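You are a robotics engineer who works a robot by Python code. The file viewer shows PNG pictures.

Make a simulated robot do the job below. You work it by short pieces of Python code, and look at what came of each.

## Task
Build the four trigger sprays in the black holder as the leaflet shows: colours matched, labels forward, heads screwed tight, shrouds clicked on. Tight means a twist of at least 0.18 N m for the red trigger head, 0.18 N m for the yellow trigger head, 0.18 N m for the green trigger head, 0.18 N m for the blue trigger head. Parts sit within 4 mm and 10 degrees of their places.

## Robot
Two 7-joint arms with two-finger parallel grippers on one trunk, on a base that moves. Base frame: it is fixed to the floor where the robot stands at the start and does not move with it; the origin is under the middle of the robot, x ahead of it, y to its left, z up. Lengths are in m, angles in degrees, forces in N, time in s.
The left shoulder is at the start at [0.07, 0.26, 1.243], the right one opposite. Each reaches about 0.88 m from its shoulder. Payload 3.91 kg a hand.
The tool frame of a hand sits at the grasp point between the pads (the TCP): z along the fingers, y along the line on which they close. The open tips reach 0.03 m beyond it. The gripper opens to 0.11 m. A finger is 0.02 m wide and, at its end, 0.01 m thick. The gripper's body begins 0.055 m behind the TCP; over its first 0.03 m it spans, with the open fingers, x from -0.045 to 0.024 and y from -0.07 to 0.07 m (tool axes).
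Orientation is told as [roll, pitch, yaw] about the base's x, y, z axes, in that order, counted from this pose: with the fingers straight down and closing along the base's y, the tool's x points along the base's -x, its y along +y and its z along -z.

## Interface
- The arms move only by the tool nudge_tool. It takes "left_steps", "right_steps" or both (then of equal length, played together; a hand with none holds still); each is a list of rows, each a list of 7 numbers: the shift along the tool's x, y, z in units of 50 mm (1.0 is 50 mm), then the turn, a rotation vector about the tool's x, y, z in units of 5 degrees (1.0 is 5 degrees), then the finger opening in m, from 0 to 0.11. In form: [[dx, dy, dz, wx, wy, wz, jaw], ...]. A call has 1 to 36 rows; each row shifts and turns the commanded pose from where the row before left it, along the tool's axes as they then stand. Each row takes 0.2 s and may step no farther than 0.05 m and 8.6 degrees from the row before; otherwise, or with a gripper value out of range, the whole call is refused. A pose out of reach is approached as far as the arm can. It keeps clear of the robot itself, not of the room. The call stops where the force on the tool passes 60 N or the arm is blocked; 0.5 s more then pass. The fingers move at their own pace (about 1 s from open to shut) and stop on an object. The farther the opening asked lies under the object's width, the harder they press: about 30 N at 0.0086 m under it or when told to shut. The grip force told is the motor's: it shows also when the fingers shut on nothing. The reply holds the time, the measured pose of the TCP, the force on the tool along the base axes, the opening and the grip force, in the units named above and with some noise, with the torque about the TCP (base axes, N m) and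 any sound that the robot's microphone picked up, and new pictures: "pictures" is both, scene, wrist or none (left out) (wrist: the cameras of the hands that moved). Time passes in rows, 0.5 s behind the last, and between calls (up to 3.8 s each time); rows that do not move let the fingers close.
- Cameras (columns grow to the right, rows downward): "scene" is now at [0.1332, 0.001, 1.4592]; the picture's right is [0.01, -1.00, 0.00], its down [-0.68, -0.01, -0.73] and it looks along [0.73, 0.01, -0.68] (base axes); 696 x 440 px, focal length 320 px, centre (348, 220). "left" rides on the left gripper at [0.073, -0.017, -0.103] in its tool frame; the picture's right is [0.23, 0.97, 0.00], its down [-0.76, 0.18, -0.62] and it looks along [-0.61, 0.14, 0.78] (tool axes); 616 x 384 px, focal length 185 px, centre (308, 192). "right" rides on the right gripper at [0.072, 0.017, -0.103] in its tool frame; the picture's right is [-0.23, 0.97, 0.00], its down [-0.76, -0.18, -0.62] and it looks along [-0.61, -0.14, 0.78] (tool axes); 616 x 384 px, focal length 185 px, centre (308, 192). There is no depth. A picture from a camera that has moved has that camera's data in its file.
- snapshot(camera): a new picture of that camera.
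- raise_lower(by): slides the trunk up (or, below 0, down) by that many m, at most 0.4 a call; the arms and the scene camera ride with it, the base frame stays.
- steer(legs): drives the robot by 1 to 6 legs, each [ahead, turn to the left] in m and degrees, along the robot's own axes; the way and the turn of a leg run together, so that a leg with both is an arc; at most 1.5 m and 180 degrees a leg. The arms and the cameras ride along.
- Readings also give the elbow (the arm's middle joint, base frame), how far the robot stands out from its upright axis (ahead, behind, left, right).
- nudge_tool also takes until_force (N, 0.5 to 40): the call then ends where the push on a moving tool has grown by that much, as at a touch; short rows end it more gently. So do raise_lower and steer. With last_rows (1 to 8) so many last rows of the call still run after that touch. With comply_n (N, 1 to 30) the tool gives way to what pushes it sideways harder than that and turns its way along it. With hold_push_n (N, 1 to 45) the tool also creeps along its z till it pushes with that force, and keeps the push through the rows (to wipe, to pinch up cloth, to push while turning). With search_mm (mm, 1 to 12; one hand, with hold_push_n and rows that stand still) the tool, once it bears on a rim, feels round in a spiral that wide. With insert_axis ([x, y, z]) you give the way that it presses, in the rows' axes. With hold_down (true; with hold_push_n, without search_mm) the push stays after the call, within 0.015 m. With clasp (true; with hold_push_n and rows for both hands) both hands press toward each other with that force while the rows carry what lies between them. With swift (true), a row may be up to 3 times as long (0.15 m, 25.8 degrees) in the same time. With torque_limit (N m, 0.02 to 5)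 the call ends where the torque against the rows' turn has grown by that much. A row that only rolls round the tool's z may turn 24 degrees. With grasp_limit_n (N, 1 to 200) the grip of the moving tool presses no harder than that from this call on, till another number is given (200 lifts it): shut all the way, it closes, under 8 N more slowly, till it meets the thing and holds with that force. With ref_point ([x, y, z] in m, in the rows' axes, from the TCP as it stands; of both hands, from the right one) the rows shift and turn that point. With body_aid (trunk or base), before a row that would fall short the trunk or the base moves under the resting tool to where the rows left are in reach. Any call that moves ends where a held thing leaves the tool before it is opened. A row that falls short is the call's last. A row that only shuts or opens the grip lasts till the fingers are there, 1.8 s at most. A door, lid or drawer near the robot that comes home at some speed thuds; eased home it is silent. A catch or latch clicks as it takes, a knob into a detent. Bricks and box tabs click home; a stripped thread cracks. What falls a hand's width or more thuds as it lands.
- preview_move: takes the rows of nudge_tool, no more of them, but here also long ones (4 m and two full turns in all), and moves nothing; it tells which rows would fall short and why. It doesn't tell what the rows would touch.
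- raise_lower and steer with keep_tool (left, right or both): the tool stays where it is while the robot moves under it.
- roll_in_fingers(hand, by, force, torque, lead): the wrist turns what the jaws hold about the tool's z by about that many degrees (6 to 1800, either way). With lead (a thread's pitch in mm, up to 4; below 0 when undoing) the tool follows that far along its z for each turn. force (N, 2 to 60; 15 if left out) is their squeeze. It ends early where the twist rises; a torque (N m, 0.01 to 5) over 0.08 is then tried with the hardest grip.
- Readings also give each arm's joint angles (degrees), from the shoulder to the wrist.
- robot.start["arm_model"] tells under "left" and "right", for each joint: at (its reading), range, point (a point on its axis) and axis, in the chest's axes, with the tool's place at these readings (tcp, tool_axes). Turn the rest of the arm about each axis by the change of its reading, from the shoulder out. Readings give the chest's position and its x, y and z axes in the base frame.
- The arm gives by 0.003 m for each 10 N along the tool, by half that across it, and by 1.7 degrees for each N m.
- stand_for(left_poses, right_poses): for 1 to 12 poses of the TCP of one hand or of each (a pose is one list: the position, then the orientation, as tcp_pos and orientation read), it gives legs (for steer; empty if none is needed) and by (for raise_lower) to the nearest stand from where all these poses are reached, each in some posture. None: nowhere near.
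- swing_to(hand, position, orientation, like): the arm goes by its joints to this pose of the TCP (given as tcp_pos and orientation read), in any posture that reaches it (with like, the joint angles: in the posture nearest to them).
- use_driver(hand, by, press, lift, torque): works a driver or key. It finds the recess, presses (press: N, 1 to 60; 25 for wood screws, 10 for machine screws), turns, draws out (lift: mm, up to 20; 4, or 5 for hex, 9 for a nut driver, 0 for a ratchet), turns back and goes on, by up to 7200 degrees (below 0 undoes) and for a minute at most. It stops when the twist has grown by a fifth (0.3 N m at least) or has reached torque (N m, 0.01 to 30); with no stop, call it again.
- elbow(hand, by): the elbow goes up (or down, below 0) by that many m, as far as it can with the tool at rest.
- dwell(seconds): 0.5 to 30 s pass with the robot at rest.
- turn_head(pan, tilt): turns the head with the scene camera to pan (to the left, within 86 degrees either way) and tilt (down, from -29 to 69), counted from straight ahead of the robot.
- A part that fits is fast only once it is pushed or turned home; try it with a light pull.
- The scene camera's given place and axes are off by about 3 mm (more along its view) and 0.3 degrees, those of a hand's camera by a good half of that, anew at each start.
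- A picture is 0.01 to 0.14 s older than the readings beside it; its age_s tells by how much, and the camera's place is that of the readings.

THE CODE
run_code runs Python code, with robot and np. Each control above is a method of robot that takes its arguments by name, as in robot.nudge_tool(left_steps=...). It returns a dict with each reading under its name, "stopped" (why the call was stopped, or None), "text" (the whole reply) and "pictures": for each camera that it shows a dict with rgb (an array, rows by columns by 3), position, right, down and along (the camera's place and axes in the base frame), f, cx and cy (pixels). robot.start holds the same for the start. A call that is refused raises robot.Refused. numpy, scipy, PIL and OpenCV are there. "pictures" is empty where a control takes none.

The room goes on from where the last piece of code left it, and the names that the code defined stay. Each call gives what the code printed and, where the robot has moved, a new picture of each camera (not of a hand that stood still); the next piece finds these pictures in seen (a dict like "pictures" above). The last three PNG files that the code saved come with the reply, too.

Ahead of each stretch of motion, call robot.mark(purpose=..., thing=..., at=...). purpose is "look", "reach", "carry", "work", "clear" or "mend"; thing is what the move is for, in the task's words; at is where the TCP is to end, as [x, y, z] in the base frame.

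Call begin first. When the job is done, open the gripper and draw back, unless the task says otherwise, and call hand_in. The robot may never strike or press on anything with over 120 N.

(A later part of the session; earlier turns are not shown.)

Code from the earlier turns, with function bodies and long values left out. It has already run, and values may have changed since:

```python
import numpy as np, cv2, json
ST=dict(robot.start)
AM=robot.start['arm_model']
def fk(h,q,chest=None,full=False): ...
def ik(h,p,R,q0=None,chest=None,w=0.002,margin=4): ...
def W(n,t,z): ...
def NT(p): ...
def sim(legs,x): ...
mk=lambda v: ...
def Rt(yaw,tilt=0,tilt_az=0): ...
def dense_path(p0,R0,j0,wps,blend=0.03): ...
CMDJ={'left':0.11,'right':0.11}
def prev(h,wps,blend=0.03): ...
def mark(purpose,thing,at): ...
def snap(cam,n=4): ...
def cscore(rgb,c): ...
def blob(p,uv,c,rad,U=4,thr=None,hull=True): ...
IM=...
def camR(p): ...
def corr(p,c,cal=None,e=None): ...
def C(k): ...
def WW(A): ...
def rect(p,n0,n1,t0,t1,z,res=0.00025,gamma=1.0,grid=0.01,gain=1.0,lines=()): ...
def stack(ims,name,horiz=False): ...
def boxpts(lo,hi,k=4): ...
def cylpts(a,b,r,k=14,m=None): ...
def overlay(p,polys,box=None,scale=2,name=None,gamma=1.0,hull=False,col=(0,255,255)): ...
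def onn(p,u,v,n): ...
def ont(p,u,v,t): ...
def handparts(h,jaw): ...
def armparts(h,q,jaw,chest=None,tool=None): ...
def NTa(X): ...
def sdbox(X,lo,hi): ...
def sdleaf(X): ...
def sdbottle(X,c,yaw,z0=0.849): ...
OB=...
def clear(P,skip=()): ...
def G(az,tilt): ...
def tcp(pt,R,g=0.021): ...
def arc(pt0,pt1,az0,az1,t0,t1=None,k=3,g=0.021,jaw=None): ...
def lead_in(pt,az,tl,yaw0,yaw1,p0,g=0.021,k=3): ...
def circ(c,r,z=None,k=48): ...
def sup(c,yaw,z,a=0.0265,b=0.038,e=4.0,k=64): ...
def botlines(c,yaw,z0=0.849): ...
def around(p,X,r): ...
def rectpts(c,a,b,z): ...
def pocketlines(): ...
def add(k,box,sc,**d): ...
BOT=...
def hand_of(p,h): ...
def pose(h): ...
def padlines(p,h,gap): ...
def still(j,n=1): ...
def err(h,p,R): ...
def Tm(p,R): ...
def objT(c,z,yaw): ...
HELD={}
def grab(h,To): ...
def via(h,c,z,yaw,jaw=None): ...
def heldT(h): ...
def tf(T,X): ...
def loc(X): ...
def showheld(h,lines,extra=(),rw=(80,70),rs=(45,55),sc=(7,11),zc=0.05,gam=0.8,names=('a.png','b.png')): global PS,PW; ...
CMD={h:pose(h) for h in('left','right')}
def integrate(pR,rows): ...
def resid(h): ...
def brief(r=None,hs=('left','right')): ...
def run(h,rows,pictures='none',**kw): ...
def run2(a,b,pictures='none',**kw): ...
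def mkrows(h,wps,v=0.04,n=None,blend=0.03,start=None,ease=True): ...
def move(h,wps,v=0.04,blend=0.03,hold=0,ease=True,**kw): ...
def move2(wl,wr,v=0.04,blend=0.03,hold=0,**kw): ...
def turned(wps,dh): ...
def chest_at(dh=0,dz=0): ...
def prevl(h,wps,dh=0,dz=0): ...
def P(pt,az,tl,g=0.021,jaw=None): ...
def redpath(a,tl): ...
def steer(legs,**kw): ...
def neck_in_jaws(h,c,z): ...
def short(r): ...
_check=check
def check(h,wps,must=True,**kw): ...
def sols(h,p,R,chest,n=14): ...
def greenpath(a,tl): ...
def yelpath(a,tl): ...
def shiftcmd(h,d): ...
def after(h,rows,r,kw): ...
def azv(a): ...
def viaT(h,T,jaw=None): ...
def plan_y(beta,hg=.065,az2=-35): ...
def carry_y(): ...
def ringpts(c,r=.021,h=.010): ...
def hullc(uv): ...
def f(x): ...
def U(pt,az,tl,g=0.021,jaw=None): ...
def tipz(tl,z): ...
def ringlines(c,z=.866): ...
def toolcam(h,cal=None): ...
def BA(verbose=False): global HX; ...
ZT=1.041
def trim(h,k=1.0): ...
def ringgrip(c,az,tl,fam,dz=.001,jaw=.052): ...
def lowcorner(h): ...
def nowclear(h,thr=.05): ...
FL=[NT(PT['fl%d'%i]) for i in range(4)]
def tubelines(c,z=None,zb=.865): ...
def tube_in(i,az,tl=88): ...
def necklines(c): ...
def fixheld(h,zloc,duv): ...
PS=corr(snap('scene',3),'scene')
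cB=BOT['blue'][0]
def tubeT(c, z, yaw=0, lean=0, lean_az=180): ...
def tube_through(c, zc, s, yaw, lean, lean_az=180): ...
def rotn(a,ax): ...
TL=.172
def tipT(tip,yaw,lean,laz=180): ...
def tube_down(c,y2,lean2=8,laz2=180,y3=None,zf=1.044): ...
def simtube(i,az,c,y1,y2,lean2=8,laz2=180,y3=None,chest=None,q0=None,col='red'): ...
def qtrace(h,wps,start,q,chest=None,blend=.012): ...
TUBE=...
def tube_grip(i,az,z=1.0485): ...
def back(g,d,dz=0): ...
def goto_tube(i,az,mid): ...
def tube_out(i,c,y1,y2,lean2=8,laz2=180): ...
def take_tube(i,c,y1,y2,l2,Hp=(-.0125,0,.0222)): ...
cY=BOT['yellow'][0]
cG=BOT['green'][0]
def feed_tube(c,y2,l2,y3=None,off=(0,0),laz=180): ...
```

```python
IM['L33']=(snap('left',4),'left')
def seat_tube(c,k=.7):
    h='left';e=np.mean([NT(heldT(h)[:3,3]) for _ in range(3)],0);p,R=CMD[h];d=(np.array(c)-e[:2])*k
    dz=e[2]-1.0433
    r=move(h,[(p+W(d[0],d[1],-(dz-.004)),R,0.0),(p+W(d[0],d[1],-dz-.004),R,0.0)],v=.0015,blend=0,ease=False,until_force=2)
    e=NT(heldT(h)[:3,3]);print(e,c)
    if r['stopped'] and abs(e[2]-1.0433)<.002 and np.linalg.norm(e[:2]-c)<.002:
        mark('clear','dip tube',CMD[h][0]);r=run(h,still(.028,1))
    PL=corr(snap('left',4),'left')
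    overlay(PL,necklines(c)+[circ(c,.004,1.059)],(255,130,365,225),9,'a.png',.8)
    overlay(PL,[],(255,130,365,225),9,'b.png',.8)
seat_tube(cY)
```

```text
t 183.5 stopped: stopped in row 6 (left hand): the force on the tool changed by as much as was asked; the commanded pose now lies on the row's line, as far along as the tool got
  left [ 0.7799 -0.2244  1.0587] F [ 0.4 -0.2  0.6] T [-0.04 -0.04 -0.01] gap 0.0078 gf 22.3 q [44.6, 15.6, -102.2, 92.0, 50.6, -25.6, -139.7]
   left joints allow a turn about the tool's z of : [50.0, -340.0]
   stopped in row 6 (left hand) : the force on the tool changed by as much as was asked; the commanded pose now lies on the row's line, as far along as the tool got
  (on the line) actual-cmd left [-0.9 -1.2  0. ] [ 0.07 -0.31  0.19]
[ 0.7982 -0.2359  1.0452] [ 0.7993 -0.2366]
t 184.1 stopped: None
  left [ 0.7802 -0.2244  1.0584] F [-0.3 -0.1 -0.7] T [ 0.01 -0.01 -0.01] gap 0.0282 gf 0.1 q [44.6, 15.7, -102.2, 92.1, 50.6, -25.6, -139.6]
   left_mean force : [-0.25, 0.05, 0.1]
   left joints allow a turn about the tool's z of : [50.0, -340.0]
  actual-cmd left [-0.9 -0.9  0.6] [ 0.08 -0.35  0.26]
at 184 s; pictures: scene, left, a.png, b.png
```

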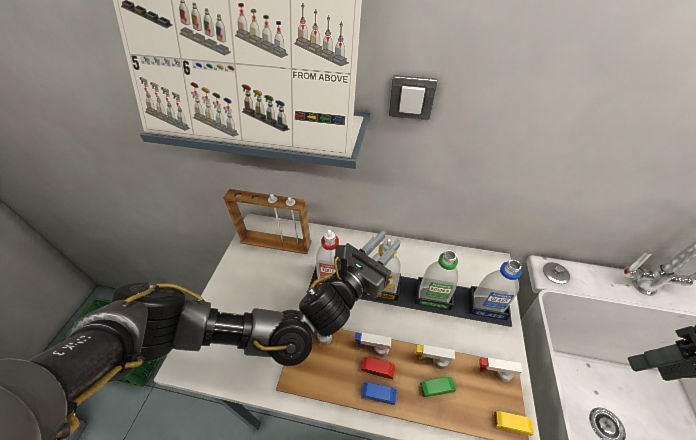

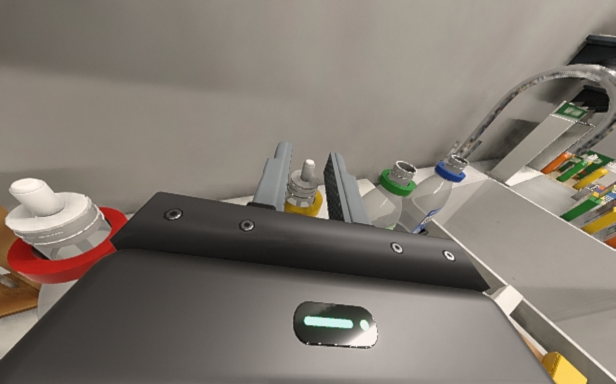

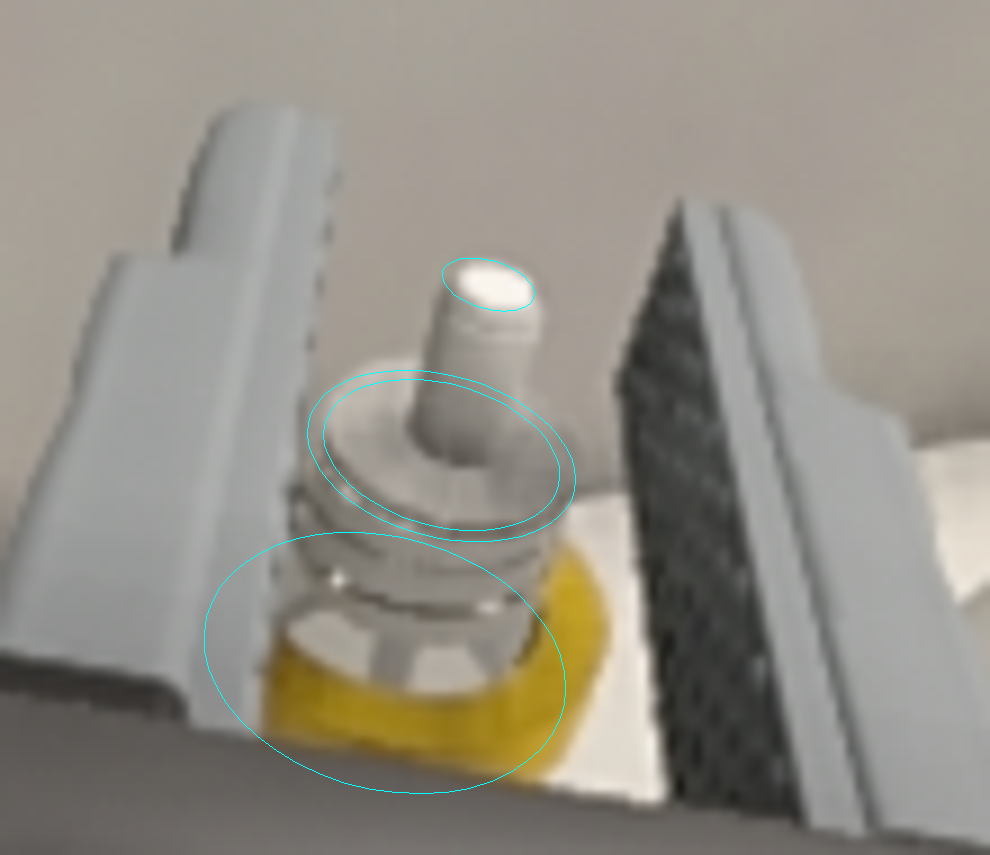

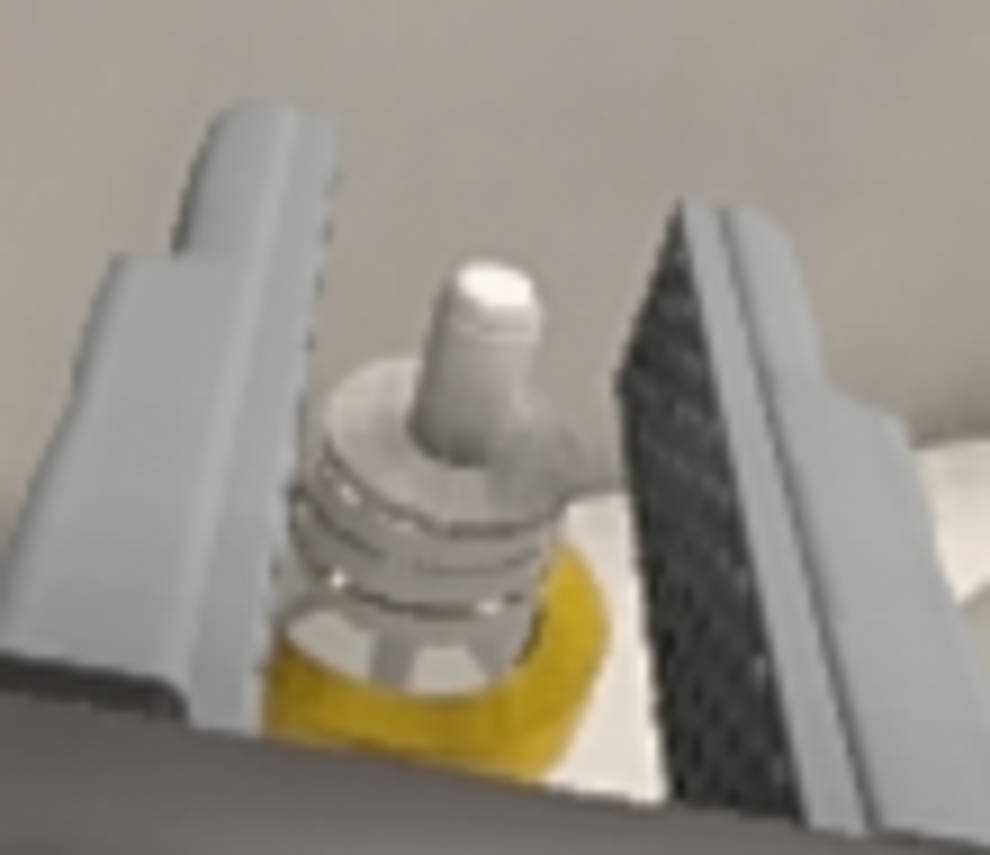

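```python
def addnip(k):
    c=BOT[k][0];OB['nip_'+k]=(np.array([c[0]-.004,c[1]-.004,1.04]),np.array([c[0]+.004,c[1]+.004,1.06]))
    OB['rng_'+k]=(np.array([c[0]-.019,c[1]-.019,1.014]),np.array([c[0]+.019,c[1]+.019,1.023]))
addnip('red');addnip('yellow')
goto_tube(2,-10,[(W(.735,-.15,1.085),G(-20,88),.028),(W(.745,-.02,1.08),G(-12,88),.028)])
```

```text
near: {'rack': (2, 'f1', 1.0), 'nip_red': (27, 'f2', 0.3), 'rng_red': (25, 'body', 0.0), 'nip_yellow': (7, 'f1', 0.0), 'rng_yellow': (24, 'f1', 0.0), 'bot_red': (18, 'body', 0.0), 'bot_yellow': (7, 'f1', 0.0)} ikerr 0.0 q [  49.   38.  -97.   80.   45.  -17. -115.]
   every row is in reach
t 187.1 stopped: None
  left [0.8693 0.0742 1.0511] F [ 0.3 -0.2 -0.2] T [ 0.02 -0.02 -0.02] gap 0.0282 gf 0.0 q [49.5, 37.9, -97.5, 80.7, 45.2, -17.4, -115.7]
   left joints allow a turn about the tool's z of : [80.0, -360.0]
  actual-cmd left [-1.7 -1.2  0.4] [0.01 0.04 0.3 ]
[-1.7 -1.2  0.4] (np.float64(1.0386043725994831), array([0.8985, 0.069 , 1.0486]))
at 187 s; pictures: scene, left, a.png
```

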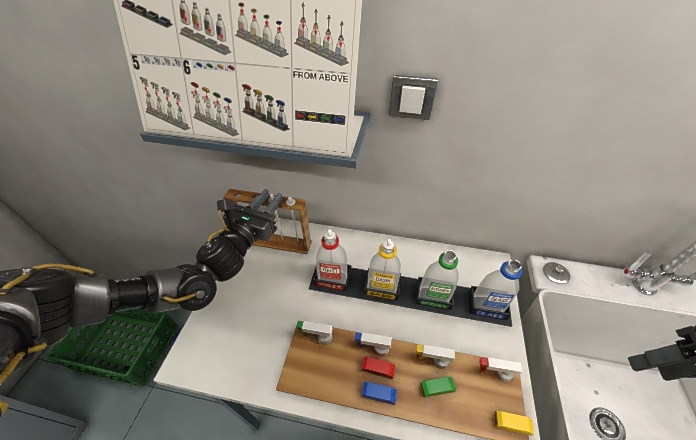

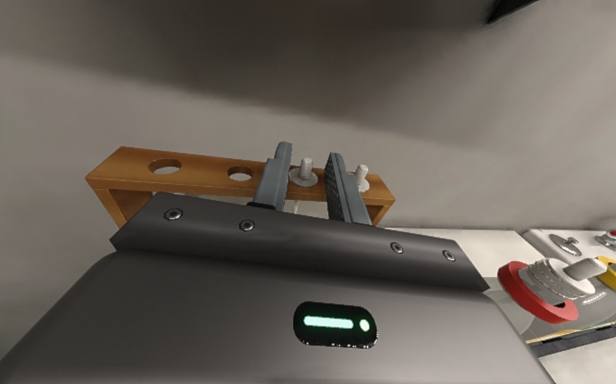

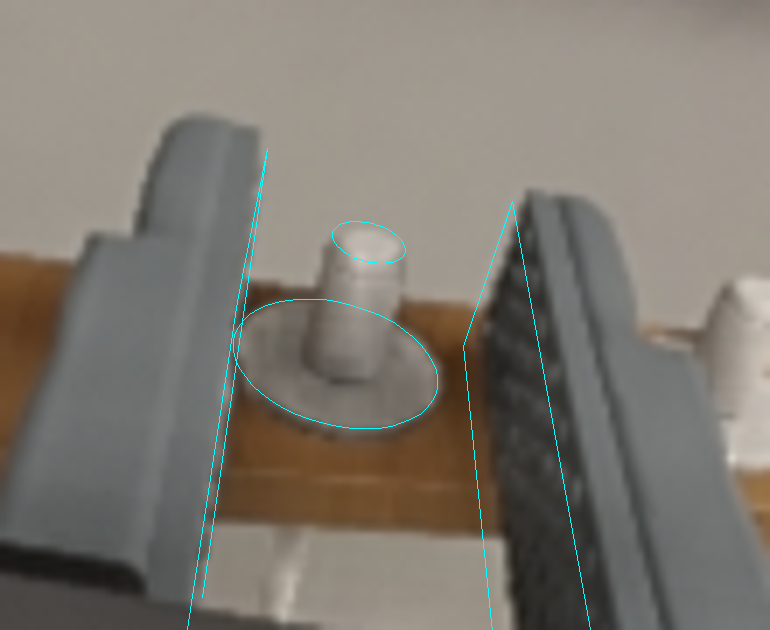

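```python
take_tube(2,cG,0,-22,4,Hp=(-.013,0,.0228))
```

```text
t 188.4 stopped: None
  left [0.8692 0.0742 1.051 ] F [-0.1  2.2  0.5] T [ 0.01 -0.01  0.07] gap 0.0086 gf 11.7 q [49.5, 37.9, -97.5, 80.8, 45.3, -17.5, -115.9]
   left_mean force : [0.21, 0.58, 0.08]
   left joints allow a turn about the tool's z of : [80.0, -360.0]
  actual-cmd left [-1.3 -2.4  2.1] [-0.03 -0.15  0.43]
[-0.0151 -0.0024  0.0224]
 near: {'shelf': (4, 'f2', 0.34), 'rack': (2, 'f1', 0.0), 'leaflet': (19, 'f2', 0.34)} ikerr 0.1 q [  64.   -2. -106.  101.   57.  -51. -145.]
   every row is in reach
t 194.4 stopped: None
  left [ 0.7658 -0.3614  1.2365] F [ 0.2  0.3 -0.4] T [-0.    0.05  0.03] gap 0.0083 gf 22.2 q [62.3, -1.5, -104.5, 101.3, 56.0, -50.5, -146.8]
   left joints allow a turn about the tool's z of : [60.0, -170.0]
  actual-cmd left [ 0.1 -1.6  1. ] [-0.14 -0.23  0.11]
boxes (233, 204, 333, 304) (414, 172, 504, 302)
[ 0.7989 -0.3745  1.0532] [ 0.7981 -0.3725]
{}
at 194 s; pictures: scene, left, a.png, b.png
```

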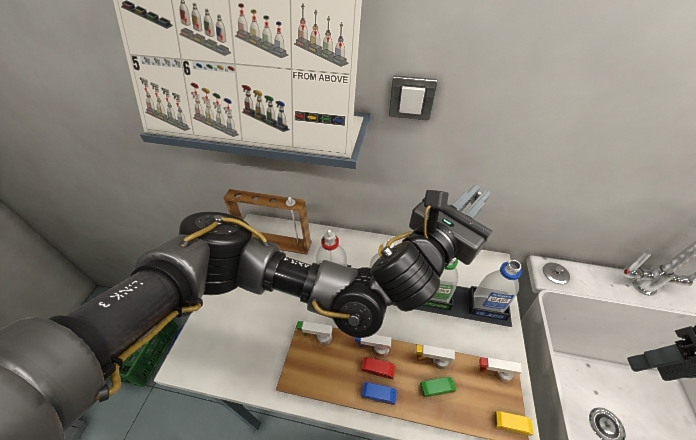

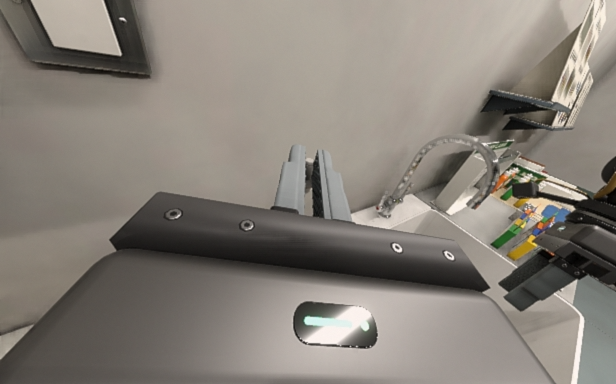

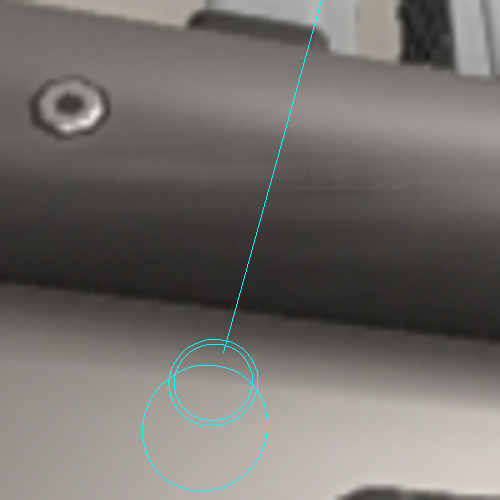

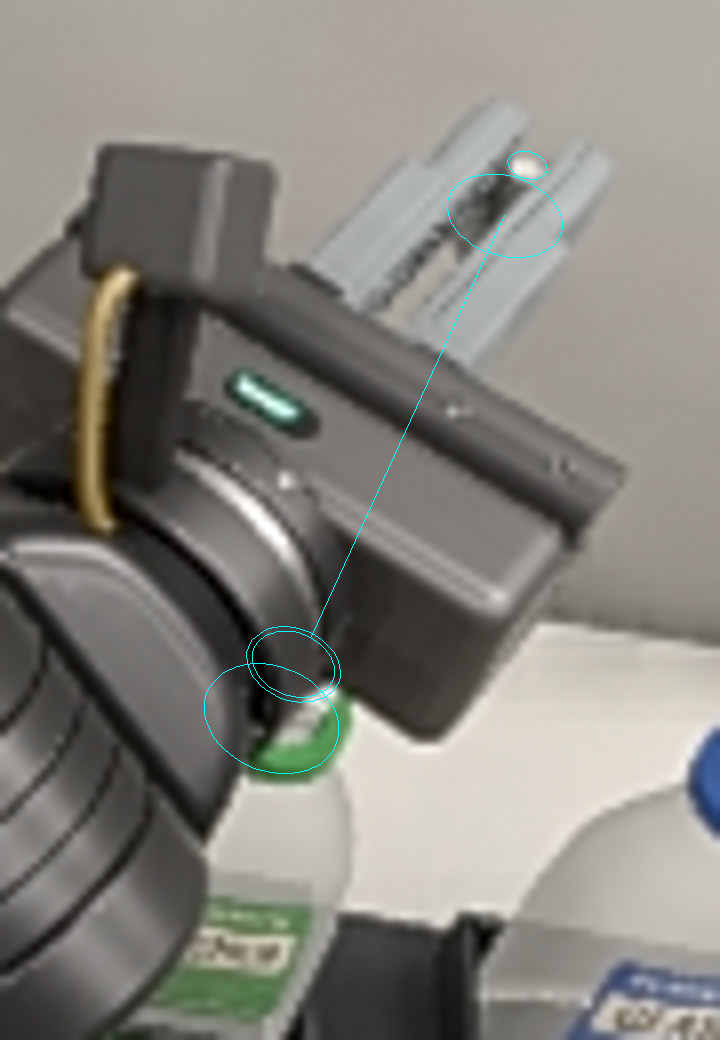

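```python
def feed_tube(c,y2,l2,y3=None,off=(0,0),laz=180,fin=(0,0)):
    h='left';y3=y2 if y3 is None else y3
    r=move(h,[viaT(h,tube_through(np.array(c)+off,ZT,.146,y2,l2*.85,laz),0.0)],v=.008,ease=False,until_force=2)
    if r['stopped']: return
    Ts=tube_down(np.array(c)+fin,y2,l2,laz,y3,1.049)[1:];w=[viaT(h,T,0.0) for T in Ts]
    check(h,w,blend=.012)
    r=move(h,w,v=.025,blend=.012,hold=1)
    showheld('left',TUBE,extra=necklines(c)+[circ(c,.021,1.023)],rw=(50,50),rs=(45,55),sc=(8,9),zc=-0.01)
    print(NT(heldT(h)[:3,3]),c);nowclear(h)
feed_tube(cG,-22,4,off=(0,.0015),fin=(0,.0015))
```

```text
t 196.4 stopped: None
  left [ 0.7696 -0.3608  1.1988] F [ 0.3 -0.2 -0.4] T [-0.01  0.01 -0.02] gap 0.0083 gf 22.0 q [59.5, -1.0, -106.2, 97.4, 55.0, -46.4, -144.4]
   left joints allow a turn about the tool's z of : [60.0, -180.0]
  actual-cmd left [ 0.6 -1.   0.9] [ 0.26 -0.18  0.09]
 near: {'rng_yellow': (19, 'body', 0.99), 'bot_green': (11, 'f2', 0.99), 'bot_yellow': (20, 'body', 0.99)} ikerr 0.0 q [  49.   -3. -111.   77.   52.  -32. -132.]
   every row is in reach
t 198.2 stopped: None
  left [ 0.7788 -0.3597  1.0623] F [-0.1 -0.1 -0.9] T [-0.02 -0.03  0.02] gap 0.0083 gf 22.0 q [49.1, -2.9, -110.8, 76.8, 51.5, -31.9, -131.9]
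   left joints allow a turn about the tool's z of : [70.0, -170.0]
  actual-cmd left [ 1.5 -1.1 -0.7] [ 0.04 -0.16  0.18]
boxes (252, 135, 352, 235) (405, 199, 495, 309)
[ 0.7997 -0.372   1.0483] [ 0.7981 -0.3725]
{'nip_yellow': (40, 'body'), 'rng_yellow': (19, 'body'), 'bot_green': (11, 'f1'), 'bot_yellow': (19, 'body')}
at 198 s; pictures: scene, left, a.png, b.png
```

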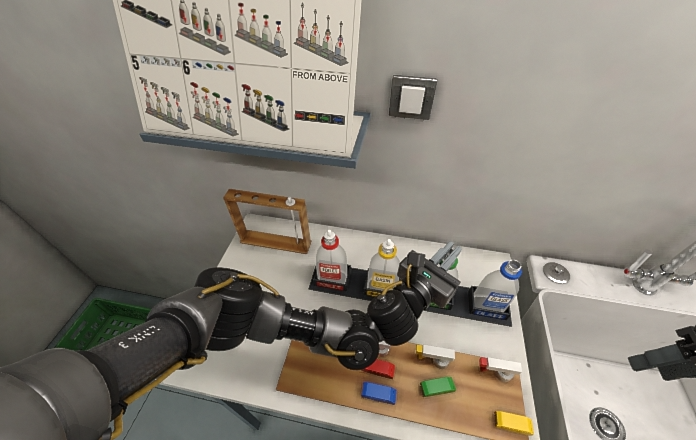

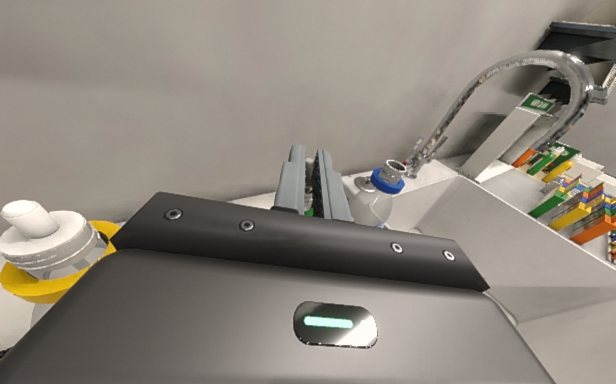

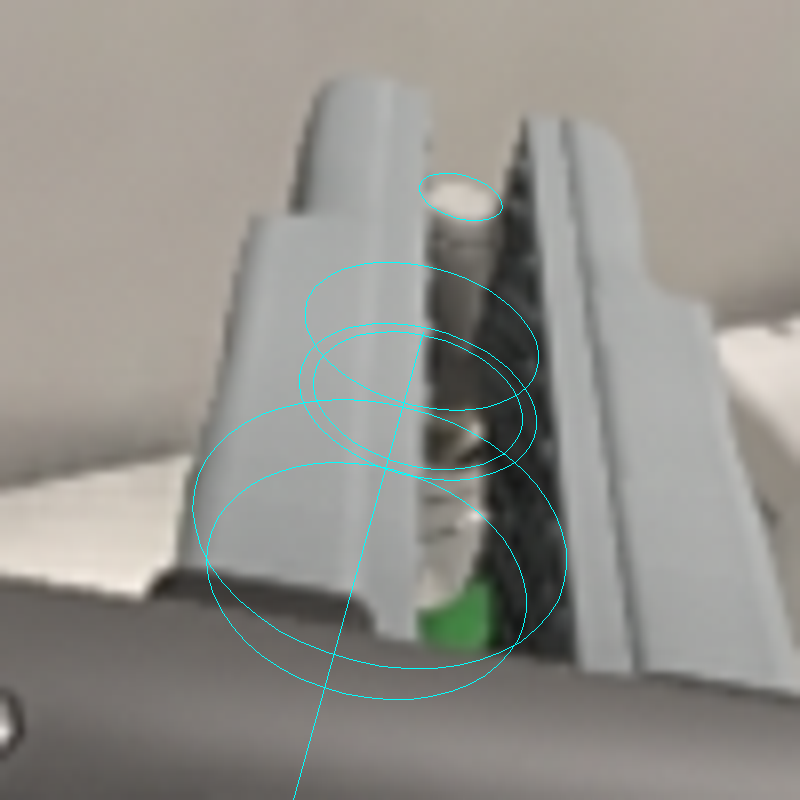

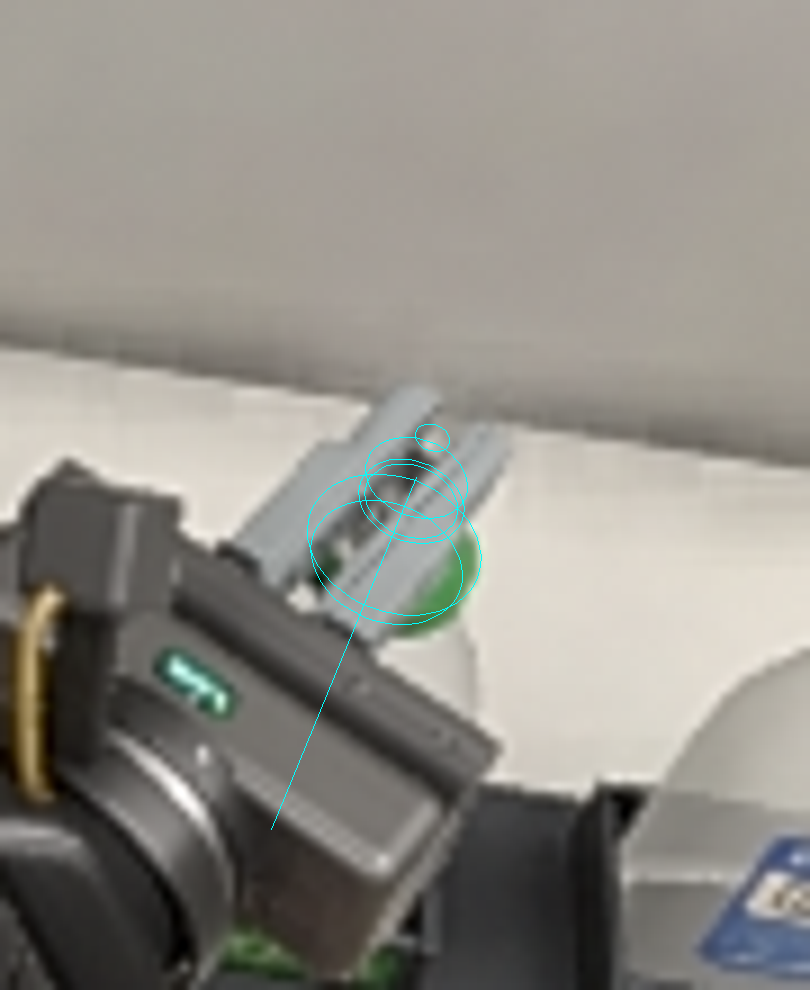

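```python
IM['L34']=(snap('left',4),'left')
seat_tube(cG)
```

```text
t 200.2 stopped: stopped in row 7 (left hand): the force on the tool changed by as much as was asked; the commanded pose now lies on the row's line, as far along as the tool got
  left [ 0.7788 -0.3607  1.0582] F [ 1.2 -0.4  1.9] T [-0.02 -0.01  0.  ] gap 0.0083 gf 22.0 q [48.5, -3.2, -110.9, 75.7, 51.5, -31.2, -131.6]
   left joints allow a turn about the tool's z of : [70.0, -160.0]
   stopped in row 7 (left hand) : the force on the tool changed by as much as was asked; the commanded pose now lies on the row's line, as far along as the tool got
  (on the line) actual-cmd left [ 1.1 -1.2 -0. ] [ 0.05 -0.13  0.17]
[ 0.7981 -0.3724  1.0435] [ 0.7981 -0.3725]
t 201.0 stopped: None
  left [ 0.7785 -0.3608  1.0579] F [-0.5 -0.4 -0.9] T [ 0.   -0.03 -0.04] gap 0.0284 gf 0.0 q [48.5, -3.2, -110.9, 75.7, 51.5, -31.2, -131.6]
   left_mean force : [-0.06, 0.08, 0.4]
   left joints allow a turn about the tool's z of : [70.0, -160.0]
  actual-cmd left [ 0.9 -1.4 -0.3] [ 0.1  -0.12  0.16]
at 201 s; pictures: scene, left, a.png, b.png
```

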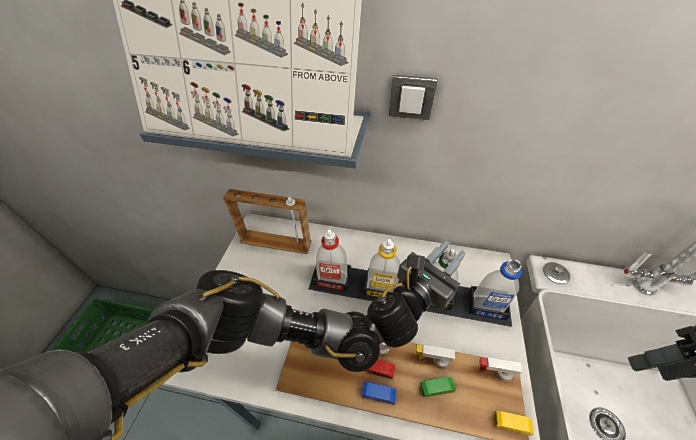

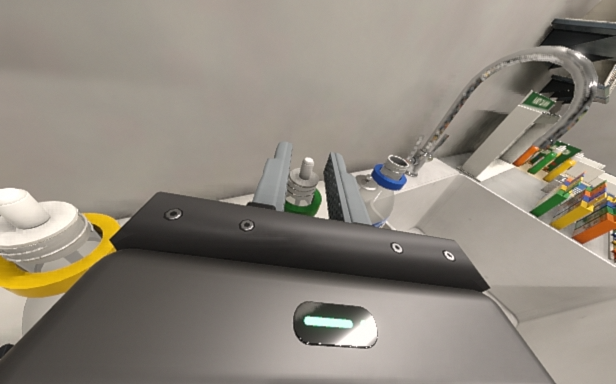

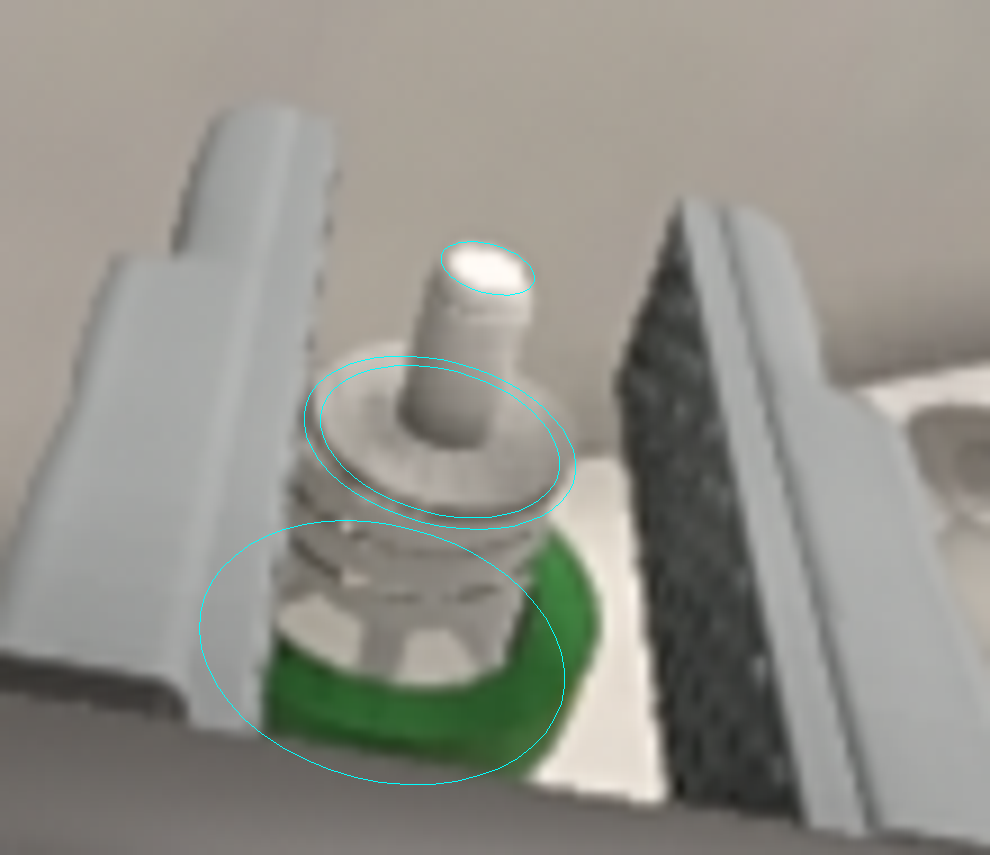

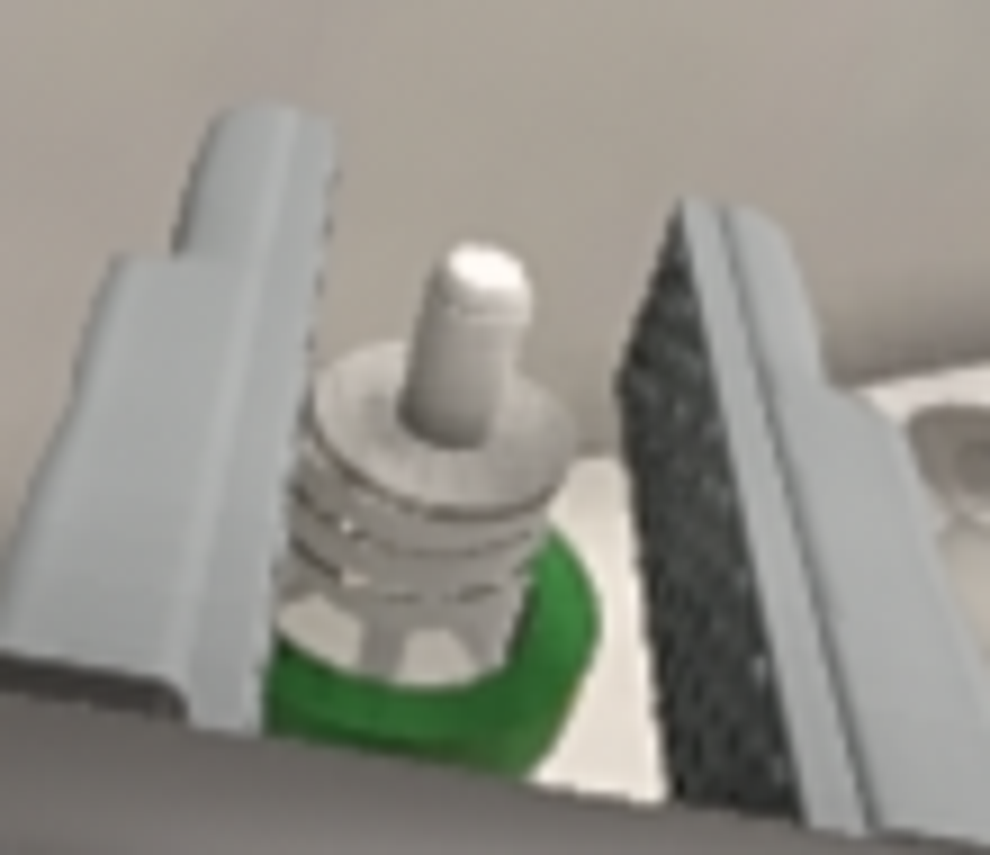

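```python
addnip('green')
goto_tube(3,-10,[(W(.73,-.28,1.095),G(-25,88),.028),(W(.73,-.06,1.09),G(-14,88),.028),(W(.77,.03,1.07),G(-10,88),.028)])
```

```text
near: {'rack': (2, 'f1', 1.0), 'rng_yellow': (20, 'body', 0.0), 'nip_green': (8, 'f1', 0.0), 'rng_green': (23, 'f2', 0.0), 'bot_green': (6, 'f2', 0.0), 'bot_red': (30, 'body', 1.0), 'bot_yellow': (15, 'body', 0.0)} ikerr 0.0 q [  56.   32. -112.   80.   53.  -26. -113.]
   every row is in reach
t 204.5 stopped: None
  left [0.8691 0.0273 1.0474] F [-0.1  0.3 -0.4] T [-0.03  0.01 -0.03] gap 0.0284 gf 0.0 q [49.7, 33.2, -99.7, 81.7, 48.3, -21.9, -119.2]
   left joints allow a turn about the tool's z of : [70.0, -360.0]
  actual-cmd left [-1.9 -0.5 -1.5] [-0.08 -0.16  0.28]
[-1.9 -0.5 -1.5] (np.float64(1.036808631069714), array([0.8981, 0.0216, 1.0468]))
at 205 s; pictures: scene, left, a.png
```

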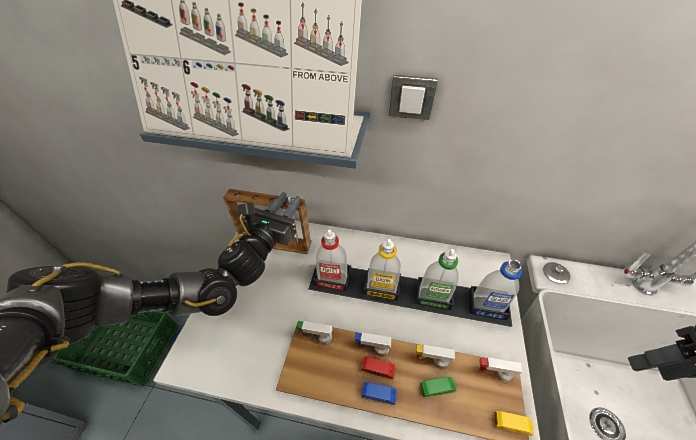

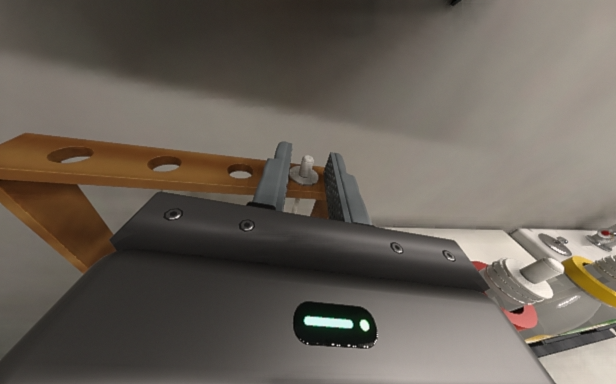

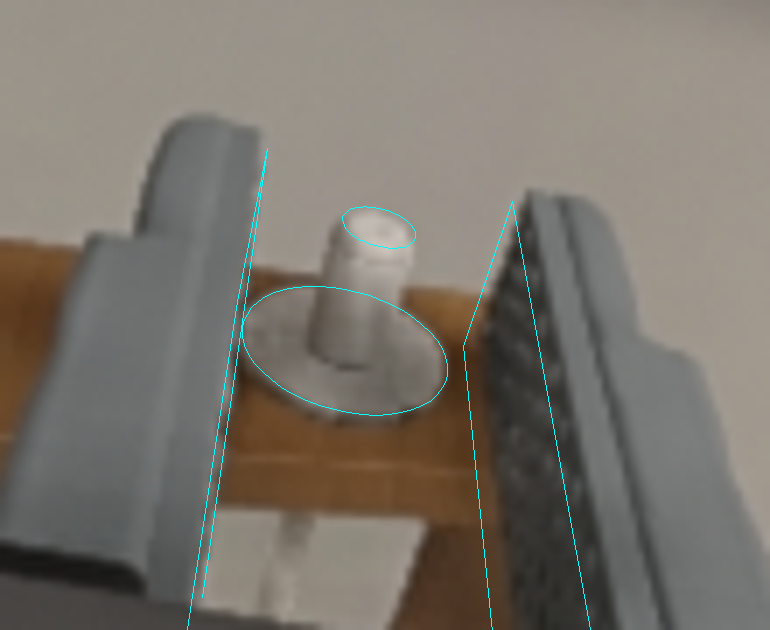

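```python
h='left';grab(h,tubeT(FL[3],1.0355));HELD[h][:3,3]=(-.0122,0,.023)
CMDJ[h]=.008
for y2,y3 in ((-25,-25),(-30,-30),(-35,-33)):
    wps=[viaT(h,T,0.008) for T in tube_out(3,cB,0,y2,4)+tube_down(cB,y2,4,180,y3,1.040)]
    check(h,wps,must=False,blend=.008)
CMDJ[h]=.028
```

```text
near: {'shelf': (5, 'f2', 0.25), 'rack': (2, 'f1', 0.0), 'nip_green': (34, 'body', 1.0), 'rng_green': (13, 'body', 1.0), 'leaflet': (19, 'f2', 0.25), 'bot_green': (9, 'body', 1.0), 'bot_red': (30, 'body', 0.0), 'bot_blue': (1, 'f2', 1.0)} ikerr 2.7 q [  38.  -22.  -94.   50.   37.  -15. -138.]
   left hand would fall short: row 11, 22, 23, 24 (row 11: joint 5, 7 at its end (1 is at the shoulder); short by 0.012 m and 0.0 degrees; the last pose is in reach with the trunk moved by -0.1 m; with body_aid the robot looks for a place from which the rows are in reach)
 near: {'shelf': (5, 'f2', 0.25), 'rack': (2, 'f1', 0.0), 'nip_green': (27, 'body', 1.0), 'rng_green': (6, 'body', 1.0), 'leaflet': (19, 'f2', 0.25), 'bot_green': (9, 'body', 1.0), 'bot_red': (30, 'body', 0.0), 'bot_blue': (1, 'f2', 1.0)} ikerr 0.0 q [  41.  -20.  -98.   51.   35.  -14. -132.]
   left hand would fall short: row 23, 24 (row 23: the arm would meet the robot's body; short by 0.03 m and 0.0 degrees; the last pose is in reach with the trunk moved by -0.05 m; with body_aid the robot looks for a place from which the rows are in reach)
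 near: {'shelf': (5, 'f2', 0.25), 'rack': (2, 'f1', 0.0), 'nip_green': (22, 'body', 1.0), 'rng_green': (2, 'body', 1.0), 'leaflet': (19, 'f2', 0.25), 'bot_green': (9, 'body', 0.98), 'bot_red': (30, 'body', 0.0), 'bot_blue': (1, 'f2', 1.0)} ikerr 0.0 q [  43.  -19. -100.   51.   33.  -13. -128.]
   left hand would fall short: row 23, 24 (row 23: the arm would meet the robot's body; short by 0.019 m and 0.0 degrees; the last pose is in reach with the trunk moved by -0.05 m; with body_aid the robot looks for a place from which the rows are in reach)
at 205 s; pictures: scene
```

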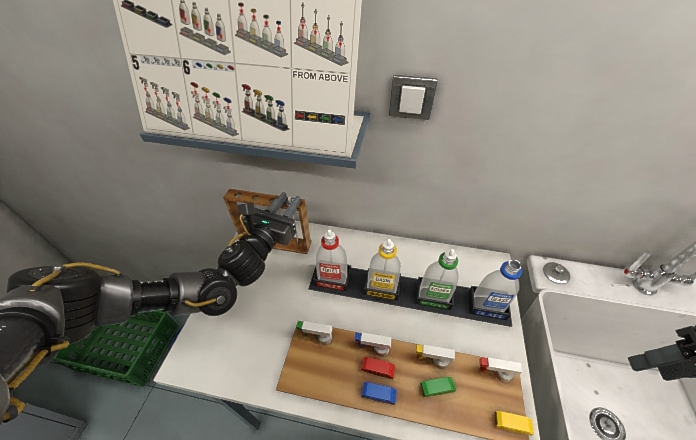

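```python
CMDJ[h]=.008
for y2,y3,dz in ((-30,-25,-.08),(-30,-25,-.10),(-28,-22,-.10)):
    Ts=tube_out(3,cB,0,y2,0)+[tube_through(cB,ZT,.146,y2,0)]
    wps=[viaT(h,T,0.008) for T in Ts]
    e=viaT(h,tubeT(cB,1.040,y3),.008)
    wps2=wps+[(e[0]-[0,0,dz],e[1],.008)]
    print(y2,y3,dz,prev(h,wps2,.008)[:200])
    q=_check(h,wps,pv=False,start=CMD[h],blend=.008)
    st=(wps[-1][0]+[0,0,dz],wps[-1][1])
    _check(h,[e],pv=False,start=st,q0=q,chest=chest_at(0,dz))
CMDJ[h]=.028
a,A=pose('right');print({k:(round(v*1000),pk) for k,(v,pk) in clear({k:v+[0,0,-.1] for k,v in armparts('right',ST['right_joint angles'],.056,None,(a,A)).items()}).items() if v<.1})
```

```text
-30 -25 -0.08 left hand would fall short: row 22 (row 22: the arm would meet the robot's body; short by 0.008 m and 1.0 degrees; the last pose is in reach with the trunk moved by -0.05 m; with body_aid the robot lo
 near: {'shelf': (5, 'f2', 0.3), 'rack': (2, 'f1', 0.0), 'leaflet': (19, 'f2', 0.3), 'bot_red': (30, 'body', 0.0)} ikerr 0.0 q [  53.  -16.  -91.   77.   29.  -36. -136.]
 near: {'nip_green': (29, 'body', 0.36), 'rng_green': (12, 'body', 0.72), 'bot_green': (9, 'body', 0.99), 'bot_blue': (1, 'f2', 0.99)} ikerr 0.0 q [  47.  -19.  -97.   66.   38.  -31. -137.]
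-30 -25 -0.1 every row is in reach
 near: {'shelf': (5, 'f2', 0.3), 'rack': (2, 'f1', 0.0), 'leaflet': (19, 'f2', 0.3), 'bot_red': (30, 'body', 0.0)} ikerr 0.0 q [  53.  -16.  -91.   77.   29.  -36. -136.]
 near: {'nip_green': (27, 'body', 0.0), 'rng_green': (13, 'body', 0.98), 'bot_green': (9, 'body', 0.98), 'bot_blue': (1, 'f2', 0.98)} ikerr 0.0 q [  48.  -19.  -96.   69.   38.  -34. -138.]
-28 -22 -0.1 left hand would fall short: row 21 (row 21: the arm would meet the robot's body; short by 0.01 m and 1.0 degrees; the last pose is in reach with the trunk moved by -0.05 m; with body_aid the robot loo
 near: {'shelf': (5, 'f2', 0.3), 'rack': (2, 'f1', 0.0), 'leaflet': (19, 'f2', 0.3), 'bot_red': (30, 'body', 0.0)} ikerr 0.0 q [  51.  -17.  -90.   77.   31.  -37. -139.]
 near: {'nip_green': (30, 'body', 0.0), 'rng_green': (16, 'body', 0.51), 'bot_green': (10, 'body', 0.98), 'bot_blue': (1, 'f2', 0.98)} ikerr 0.0 q [  47.  -21.  -95.   67.   41.  -35. -142.]
{'sink': (69, 'f1'), 'tap': (38, 'cam')}
at 205 s; pictures: scene
```

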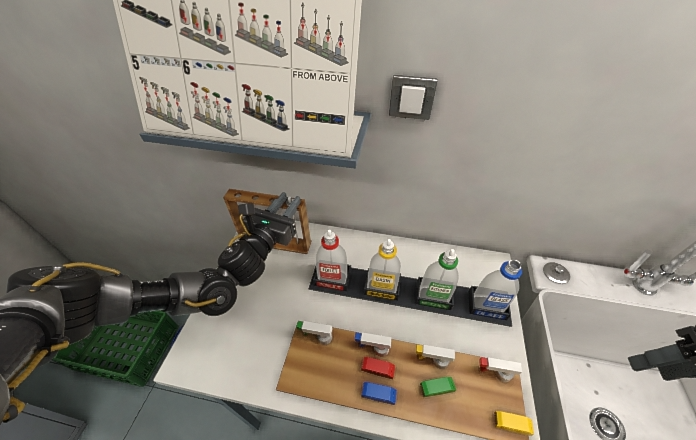

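```python
print(np.round(AM['right']['axis'],2).tolist());print(np.round(AM['right']['point'],3).tolist(),AM['right']['at'],AM['right']['tcp'])
print({k:v for k,v in ST.items() if 'stand' in k or 'out' in k})
q0=[95,48,-112,108,-64,-12,-36]
for dz in (0,-.06,-.12):
    for k in ('blue','green','yellow'):
        c=BOT[k][0];q,e,er=ik('right',W(*c,1.10),G(0,0),q0,chest_at(0,dz),margin=1);print(dz,k,np.round(q),round(e*1000,1))
    for t in (-.102,-.237,-.372,-.507):
        q,e,er=ik('right',W(.637,t,.925),G(0,0),q0,chest_at(0,dz),margin=1);print(dz,'pick',t,np.round(q),round(e*1000,1))
```

```text
[[0.0, -1.0, 0.0], [0.79, 0.0, -0.61], [0.56, -0.4, 0.72], [-0.79, 0.01, 0.62], [0.61, 0.08, 0.78], [-0.13, 0.99, 0.0], [0.0, 0.0, -1.0]]
[[0.07, -0.188, 0.0], [0.07, -0.26, 0.0], [0.134, -0.306, 0.082], [0.29, -0.385, 0.283], [0.299, -0.151, 0.292], [0.359, -0.143, 0.244], [0.359, -0.143, 0.189]] [142.12, 23.87, -90.42, 118.47, -83.65, 51.61, -172.46] [0.3595, -0.1428, 0.0536]
{'stands out': [0.709, 0.284, 0.518, 0.707], "left joints allow a turn about the tool's z of": [70.0, -360.0], "right joints allow a turn about the tool's z of": [230.0, -110.0], 'right hand out of reach, approached as far as the arm can': 'row 7 (row 7: joint 4 at its end (1 is at the shoulder); short by 0.008 m and 1.0 degrees)'}
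0 blue [  97.   42. -111.   98.  -73.    3.  -27.] 0.0
0 green [  95.   25. -107.   93.  -75.    4.  -14.] 0.0
0 yellow [  93.    5. -105.   75.  -76.    7.  -11.] 0.0
0 pick -0.102 [  70.  -16. -109.   65.  -70.  -12.    0.] 0.0
0 pick -0.237 [  72.    4. -110.   93.  -69.  -20.    7.] 0.0
0 pick -0.372 [  73.   24. -114.  109.  -65.  -25.    1.] 0.0
0 pick -0.507 [  74.   46. -118.  115.  -57.  -26.  -18.] 0.0
-0.06 blue [ 104.   42. -109.  100.  -79.    8.  -25.] 0.0
-0.06 green [ 101.   25. -106.   95.  -78.    9.  -13.] 0.0
-0.06 yellow [  99.    5. -103.   78.  -80.   12.  -10.] 0.0
-0.06 pick -0.102 [  77.  -15. -106.   74.  -75.   -9.    8.] 0.0
-0.06 pick -0.237 [  79.    5. -109.  102.  -73.  -15.   15.] 0.0
-0.06 pick -0.372 [  81.   25. -114.  118.  -69.  -20.   10.] 0.0
-0.06 pick -0.507 [  82.   47. -118.  123.  -64.  -22.  -10.] 0.0
-0.12 blue [ 111.   42. -109.  100.  -83.   15.  -26.] 0.0
-0.12 green [ 108.   25. -104.   95.  -82.   15.  -13.] 0.0
-0.12 yellow [ 106.    5. -102.   78.  -83.   18.  -10.] 0.0
-0.12 pick -0.102 [  85.  -15. -103.   81.  -78.   -3.   14.] 0.0
-0.12 pick -0.237 [  87.    5. -107.  109.  -75.   -8.   22.] 0.0
-0.12 pick -0.372 [  90.   25. -113.  125.  -71.  -13.   17.] 0.0
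-0.12 pick -0.507 [  92.   48. -117.  131.  -69.  -16.   -3.] 0.0
at 205 s; pictures: none, as the robot has not moved
```

```python
p,R=CMD[h];CMD[h]=(p,R)
r=run(h,mkrows(h,[(p+W(.0005,0,.0008),R,0.0)])+still(0.0,1),grasp_limit_n=18)
assert .005<r['left_finger_gap']<.0095
grab(h,tubeT(FL[3],1.0355));print(np.round(HELD[h][:3,3],4));HELD[h][:3,3]=(-.0124,0,.0228)
Ts=tube_out(3,cB,0,-30,0);wps=[viaT(h,T,0.0) for T in Ts]
check(h,wps,blend=.008)
mark('carry','dip tube',viaT(h,tubeT(cB,1.043,-25))[0])
r=run(h,mkrows(h,wps,.032,blend=.008)+still(0.0,1))
showheld('left',TUBE,extra=necklines(cB),rw=(50,50),rs=(45,65),sc=(8,8),zc=-0.01)
print(NT(tf(heldT(h),[0,0,-TL])),cB);nowclear(h)
overlay(PS,[tf(heldT(h),x) for x in TUBE]+necklines(cB),(470,170,600,330),6,'b.png',.8)
```

```text
t 205.9 stopped: None
  left [0.8683 0.0274 1.0495] F [-0.7  0.3 -0.3] T [-0.01  0.01  0.03] gap 0.008 gf 21.7 q [49.8, 33.2, -99.6, 81.7, 48.1, -22.0, -119.1]
   left joints allow a turn about the tool's z of : [70.0, -360.0]
  actual-cmd left [-1.1 -0.5 -0.9] [ 0.02 -0.18  0.35]
[-0.0129 -0.0005  0.0219]
 near: {'shelf': (5, 'f2', 0.31), 'rack': (3, 'f1', 0.0), 'leaflet': (19, 'f2', 0.31), 'bot_red': (31, 'body', 0.0)} ikerr 0.0 q [  56.  -16.  -88.   81.   26.  -41. -136.]
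   every row is in reach
t 211.9 stopped: None
  left [ 0.7822 -0.4936  1.2377] F [ 0.6  0.2 -0.7] T [-0.02 -0.01  0.  ] gap 0.008 gf 22.0 q [56.6, -15.9, -89.6, 80.3, 27.1, -40.9, -134.6]
   left joints allow a turn about the tool's z of : [100.0, -30.0]
  actual-cmd left [ 1.8 -2.4 -0.6] [-0.18 -0.36  0.21]
boxes (252, 135, 352, 235) (509, 143, 599, 273)
[ 0.8016 -0.5088  1.0516] [ 0.7986 -0.5059]
{}
at 212 s; pictures: scene, left, a.png, b.png
```

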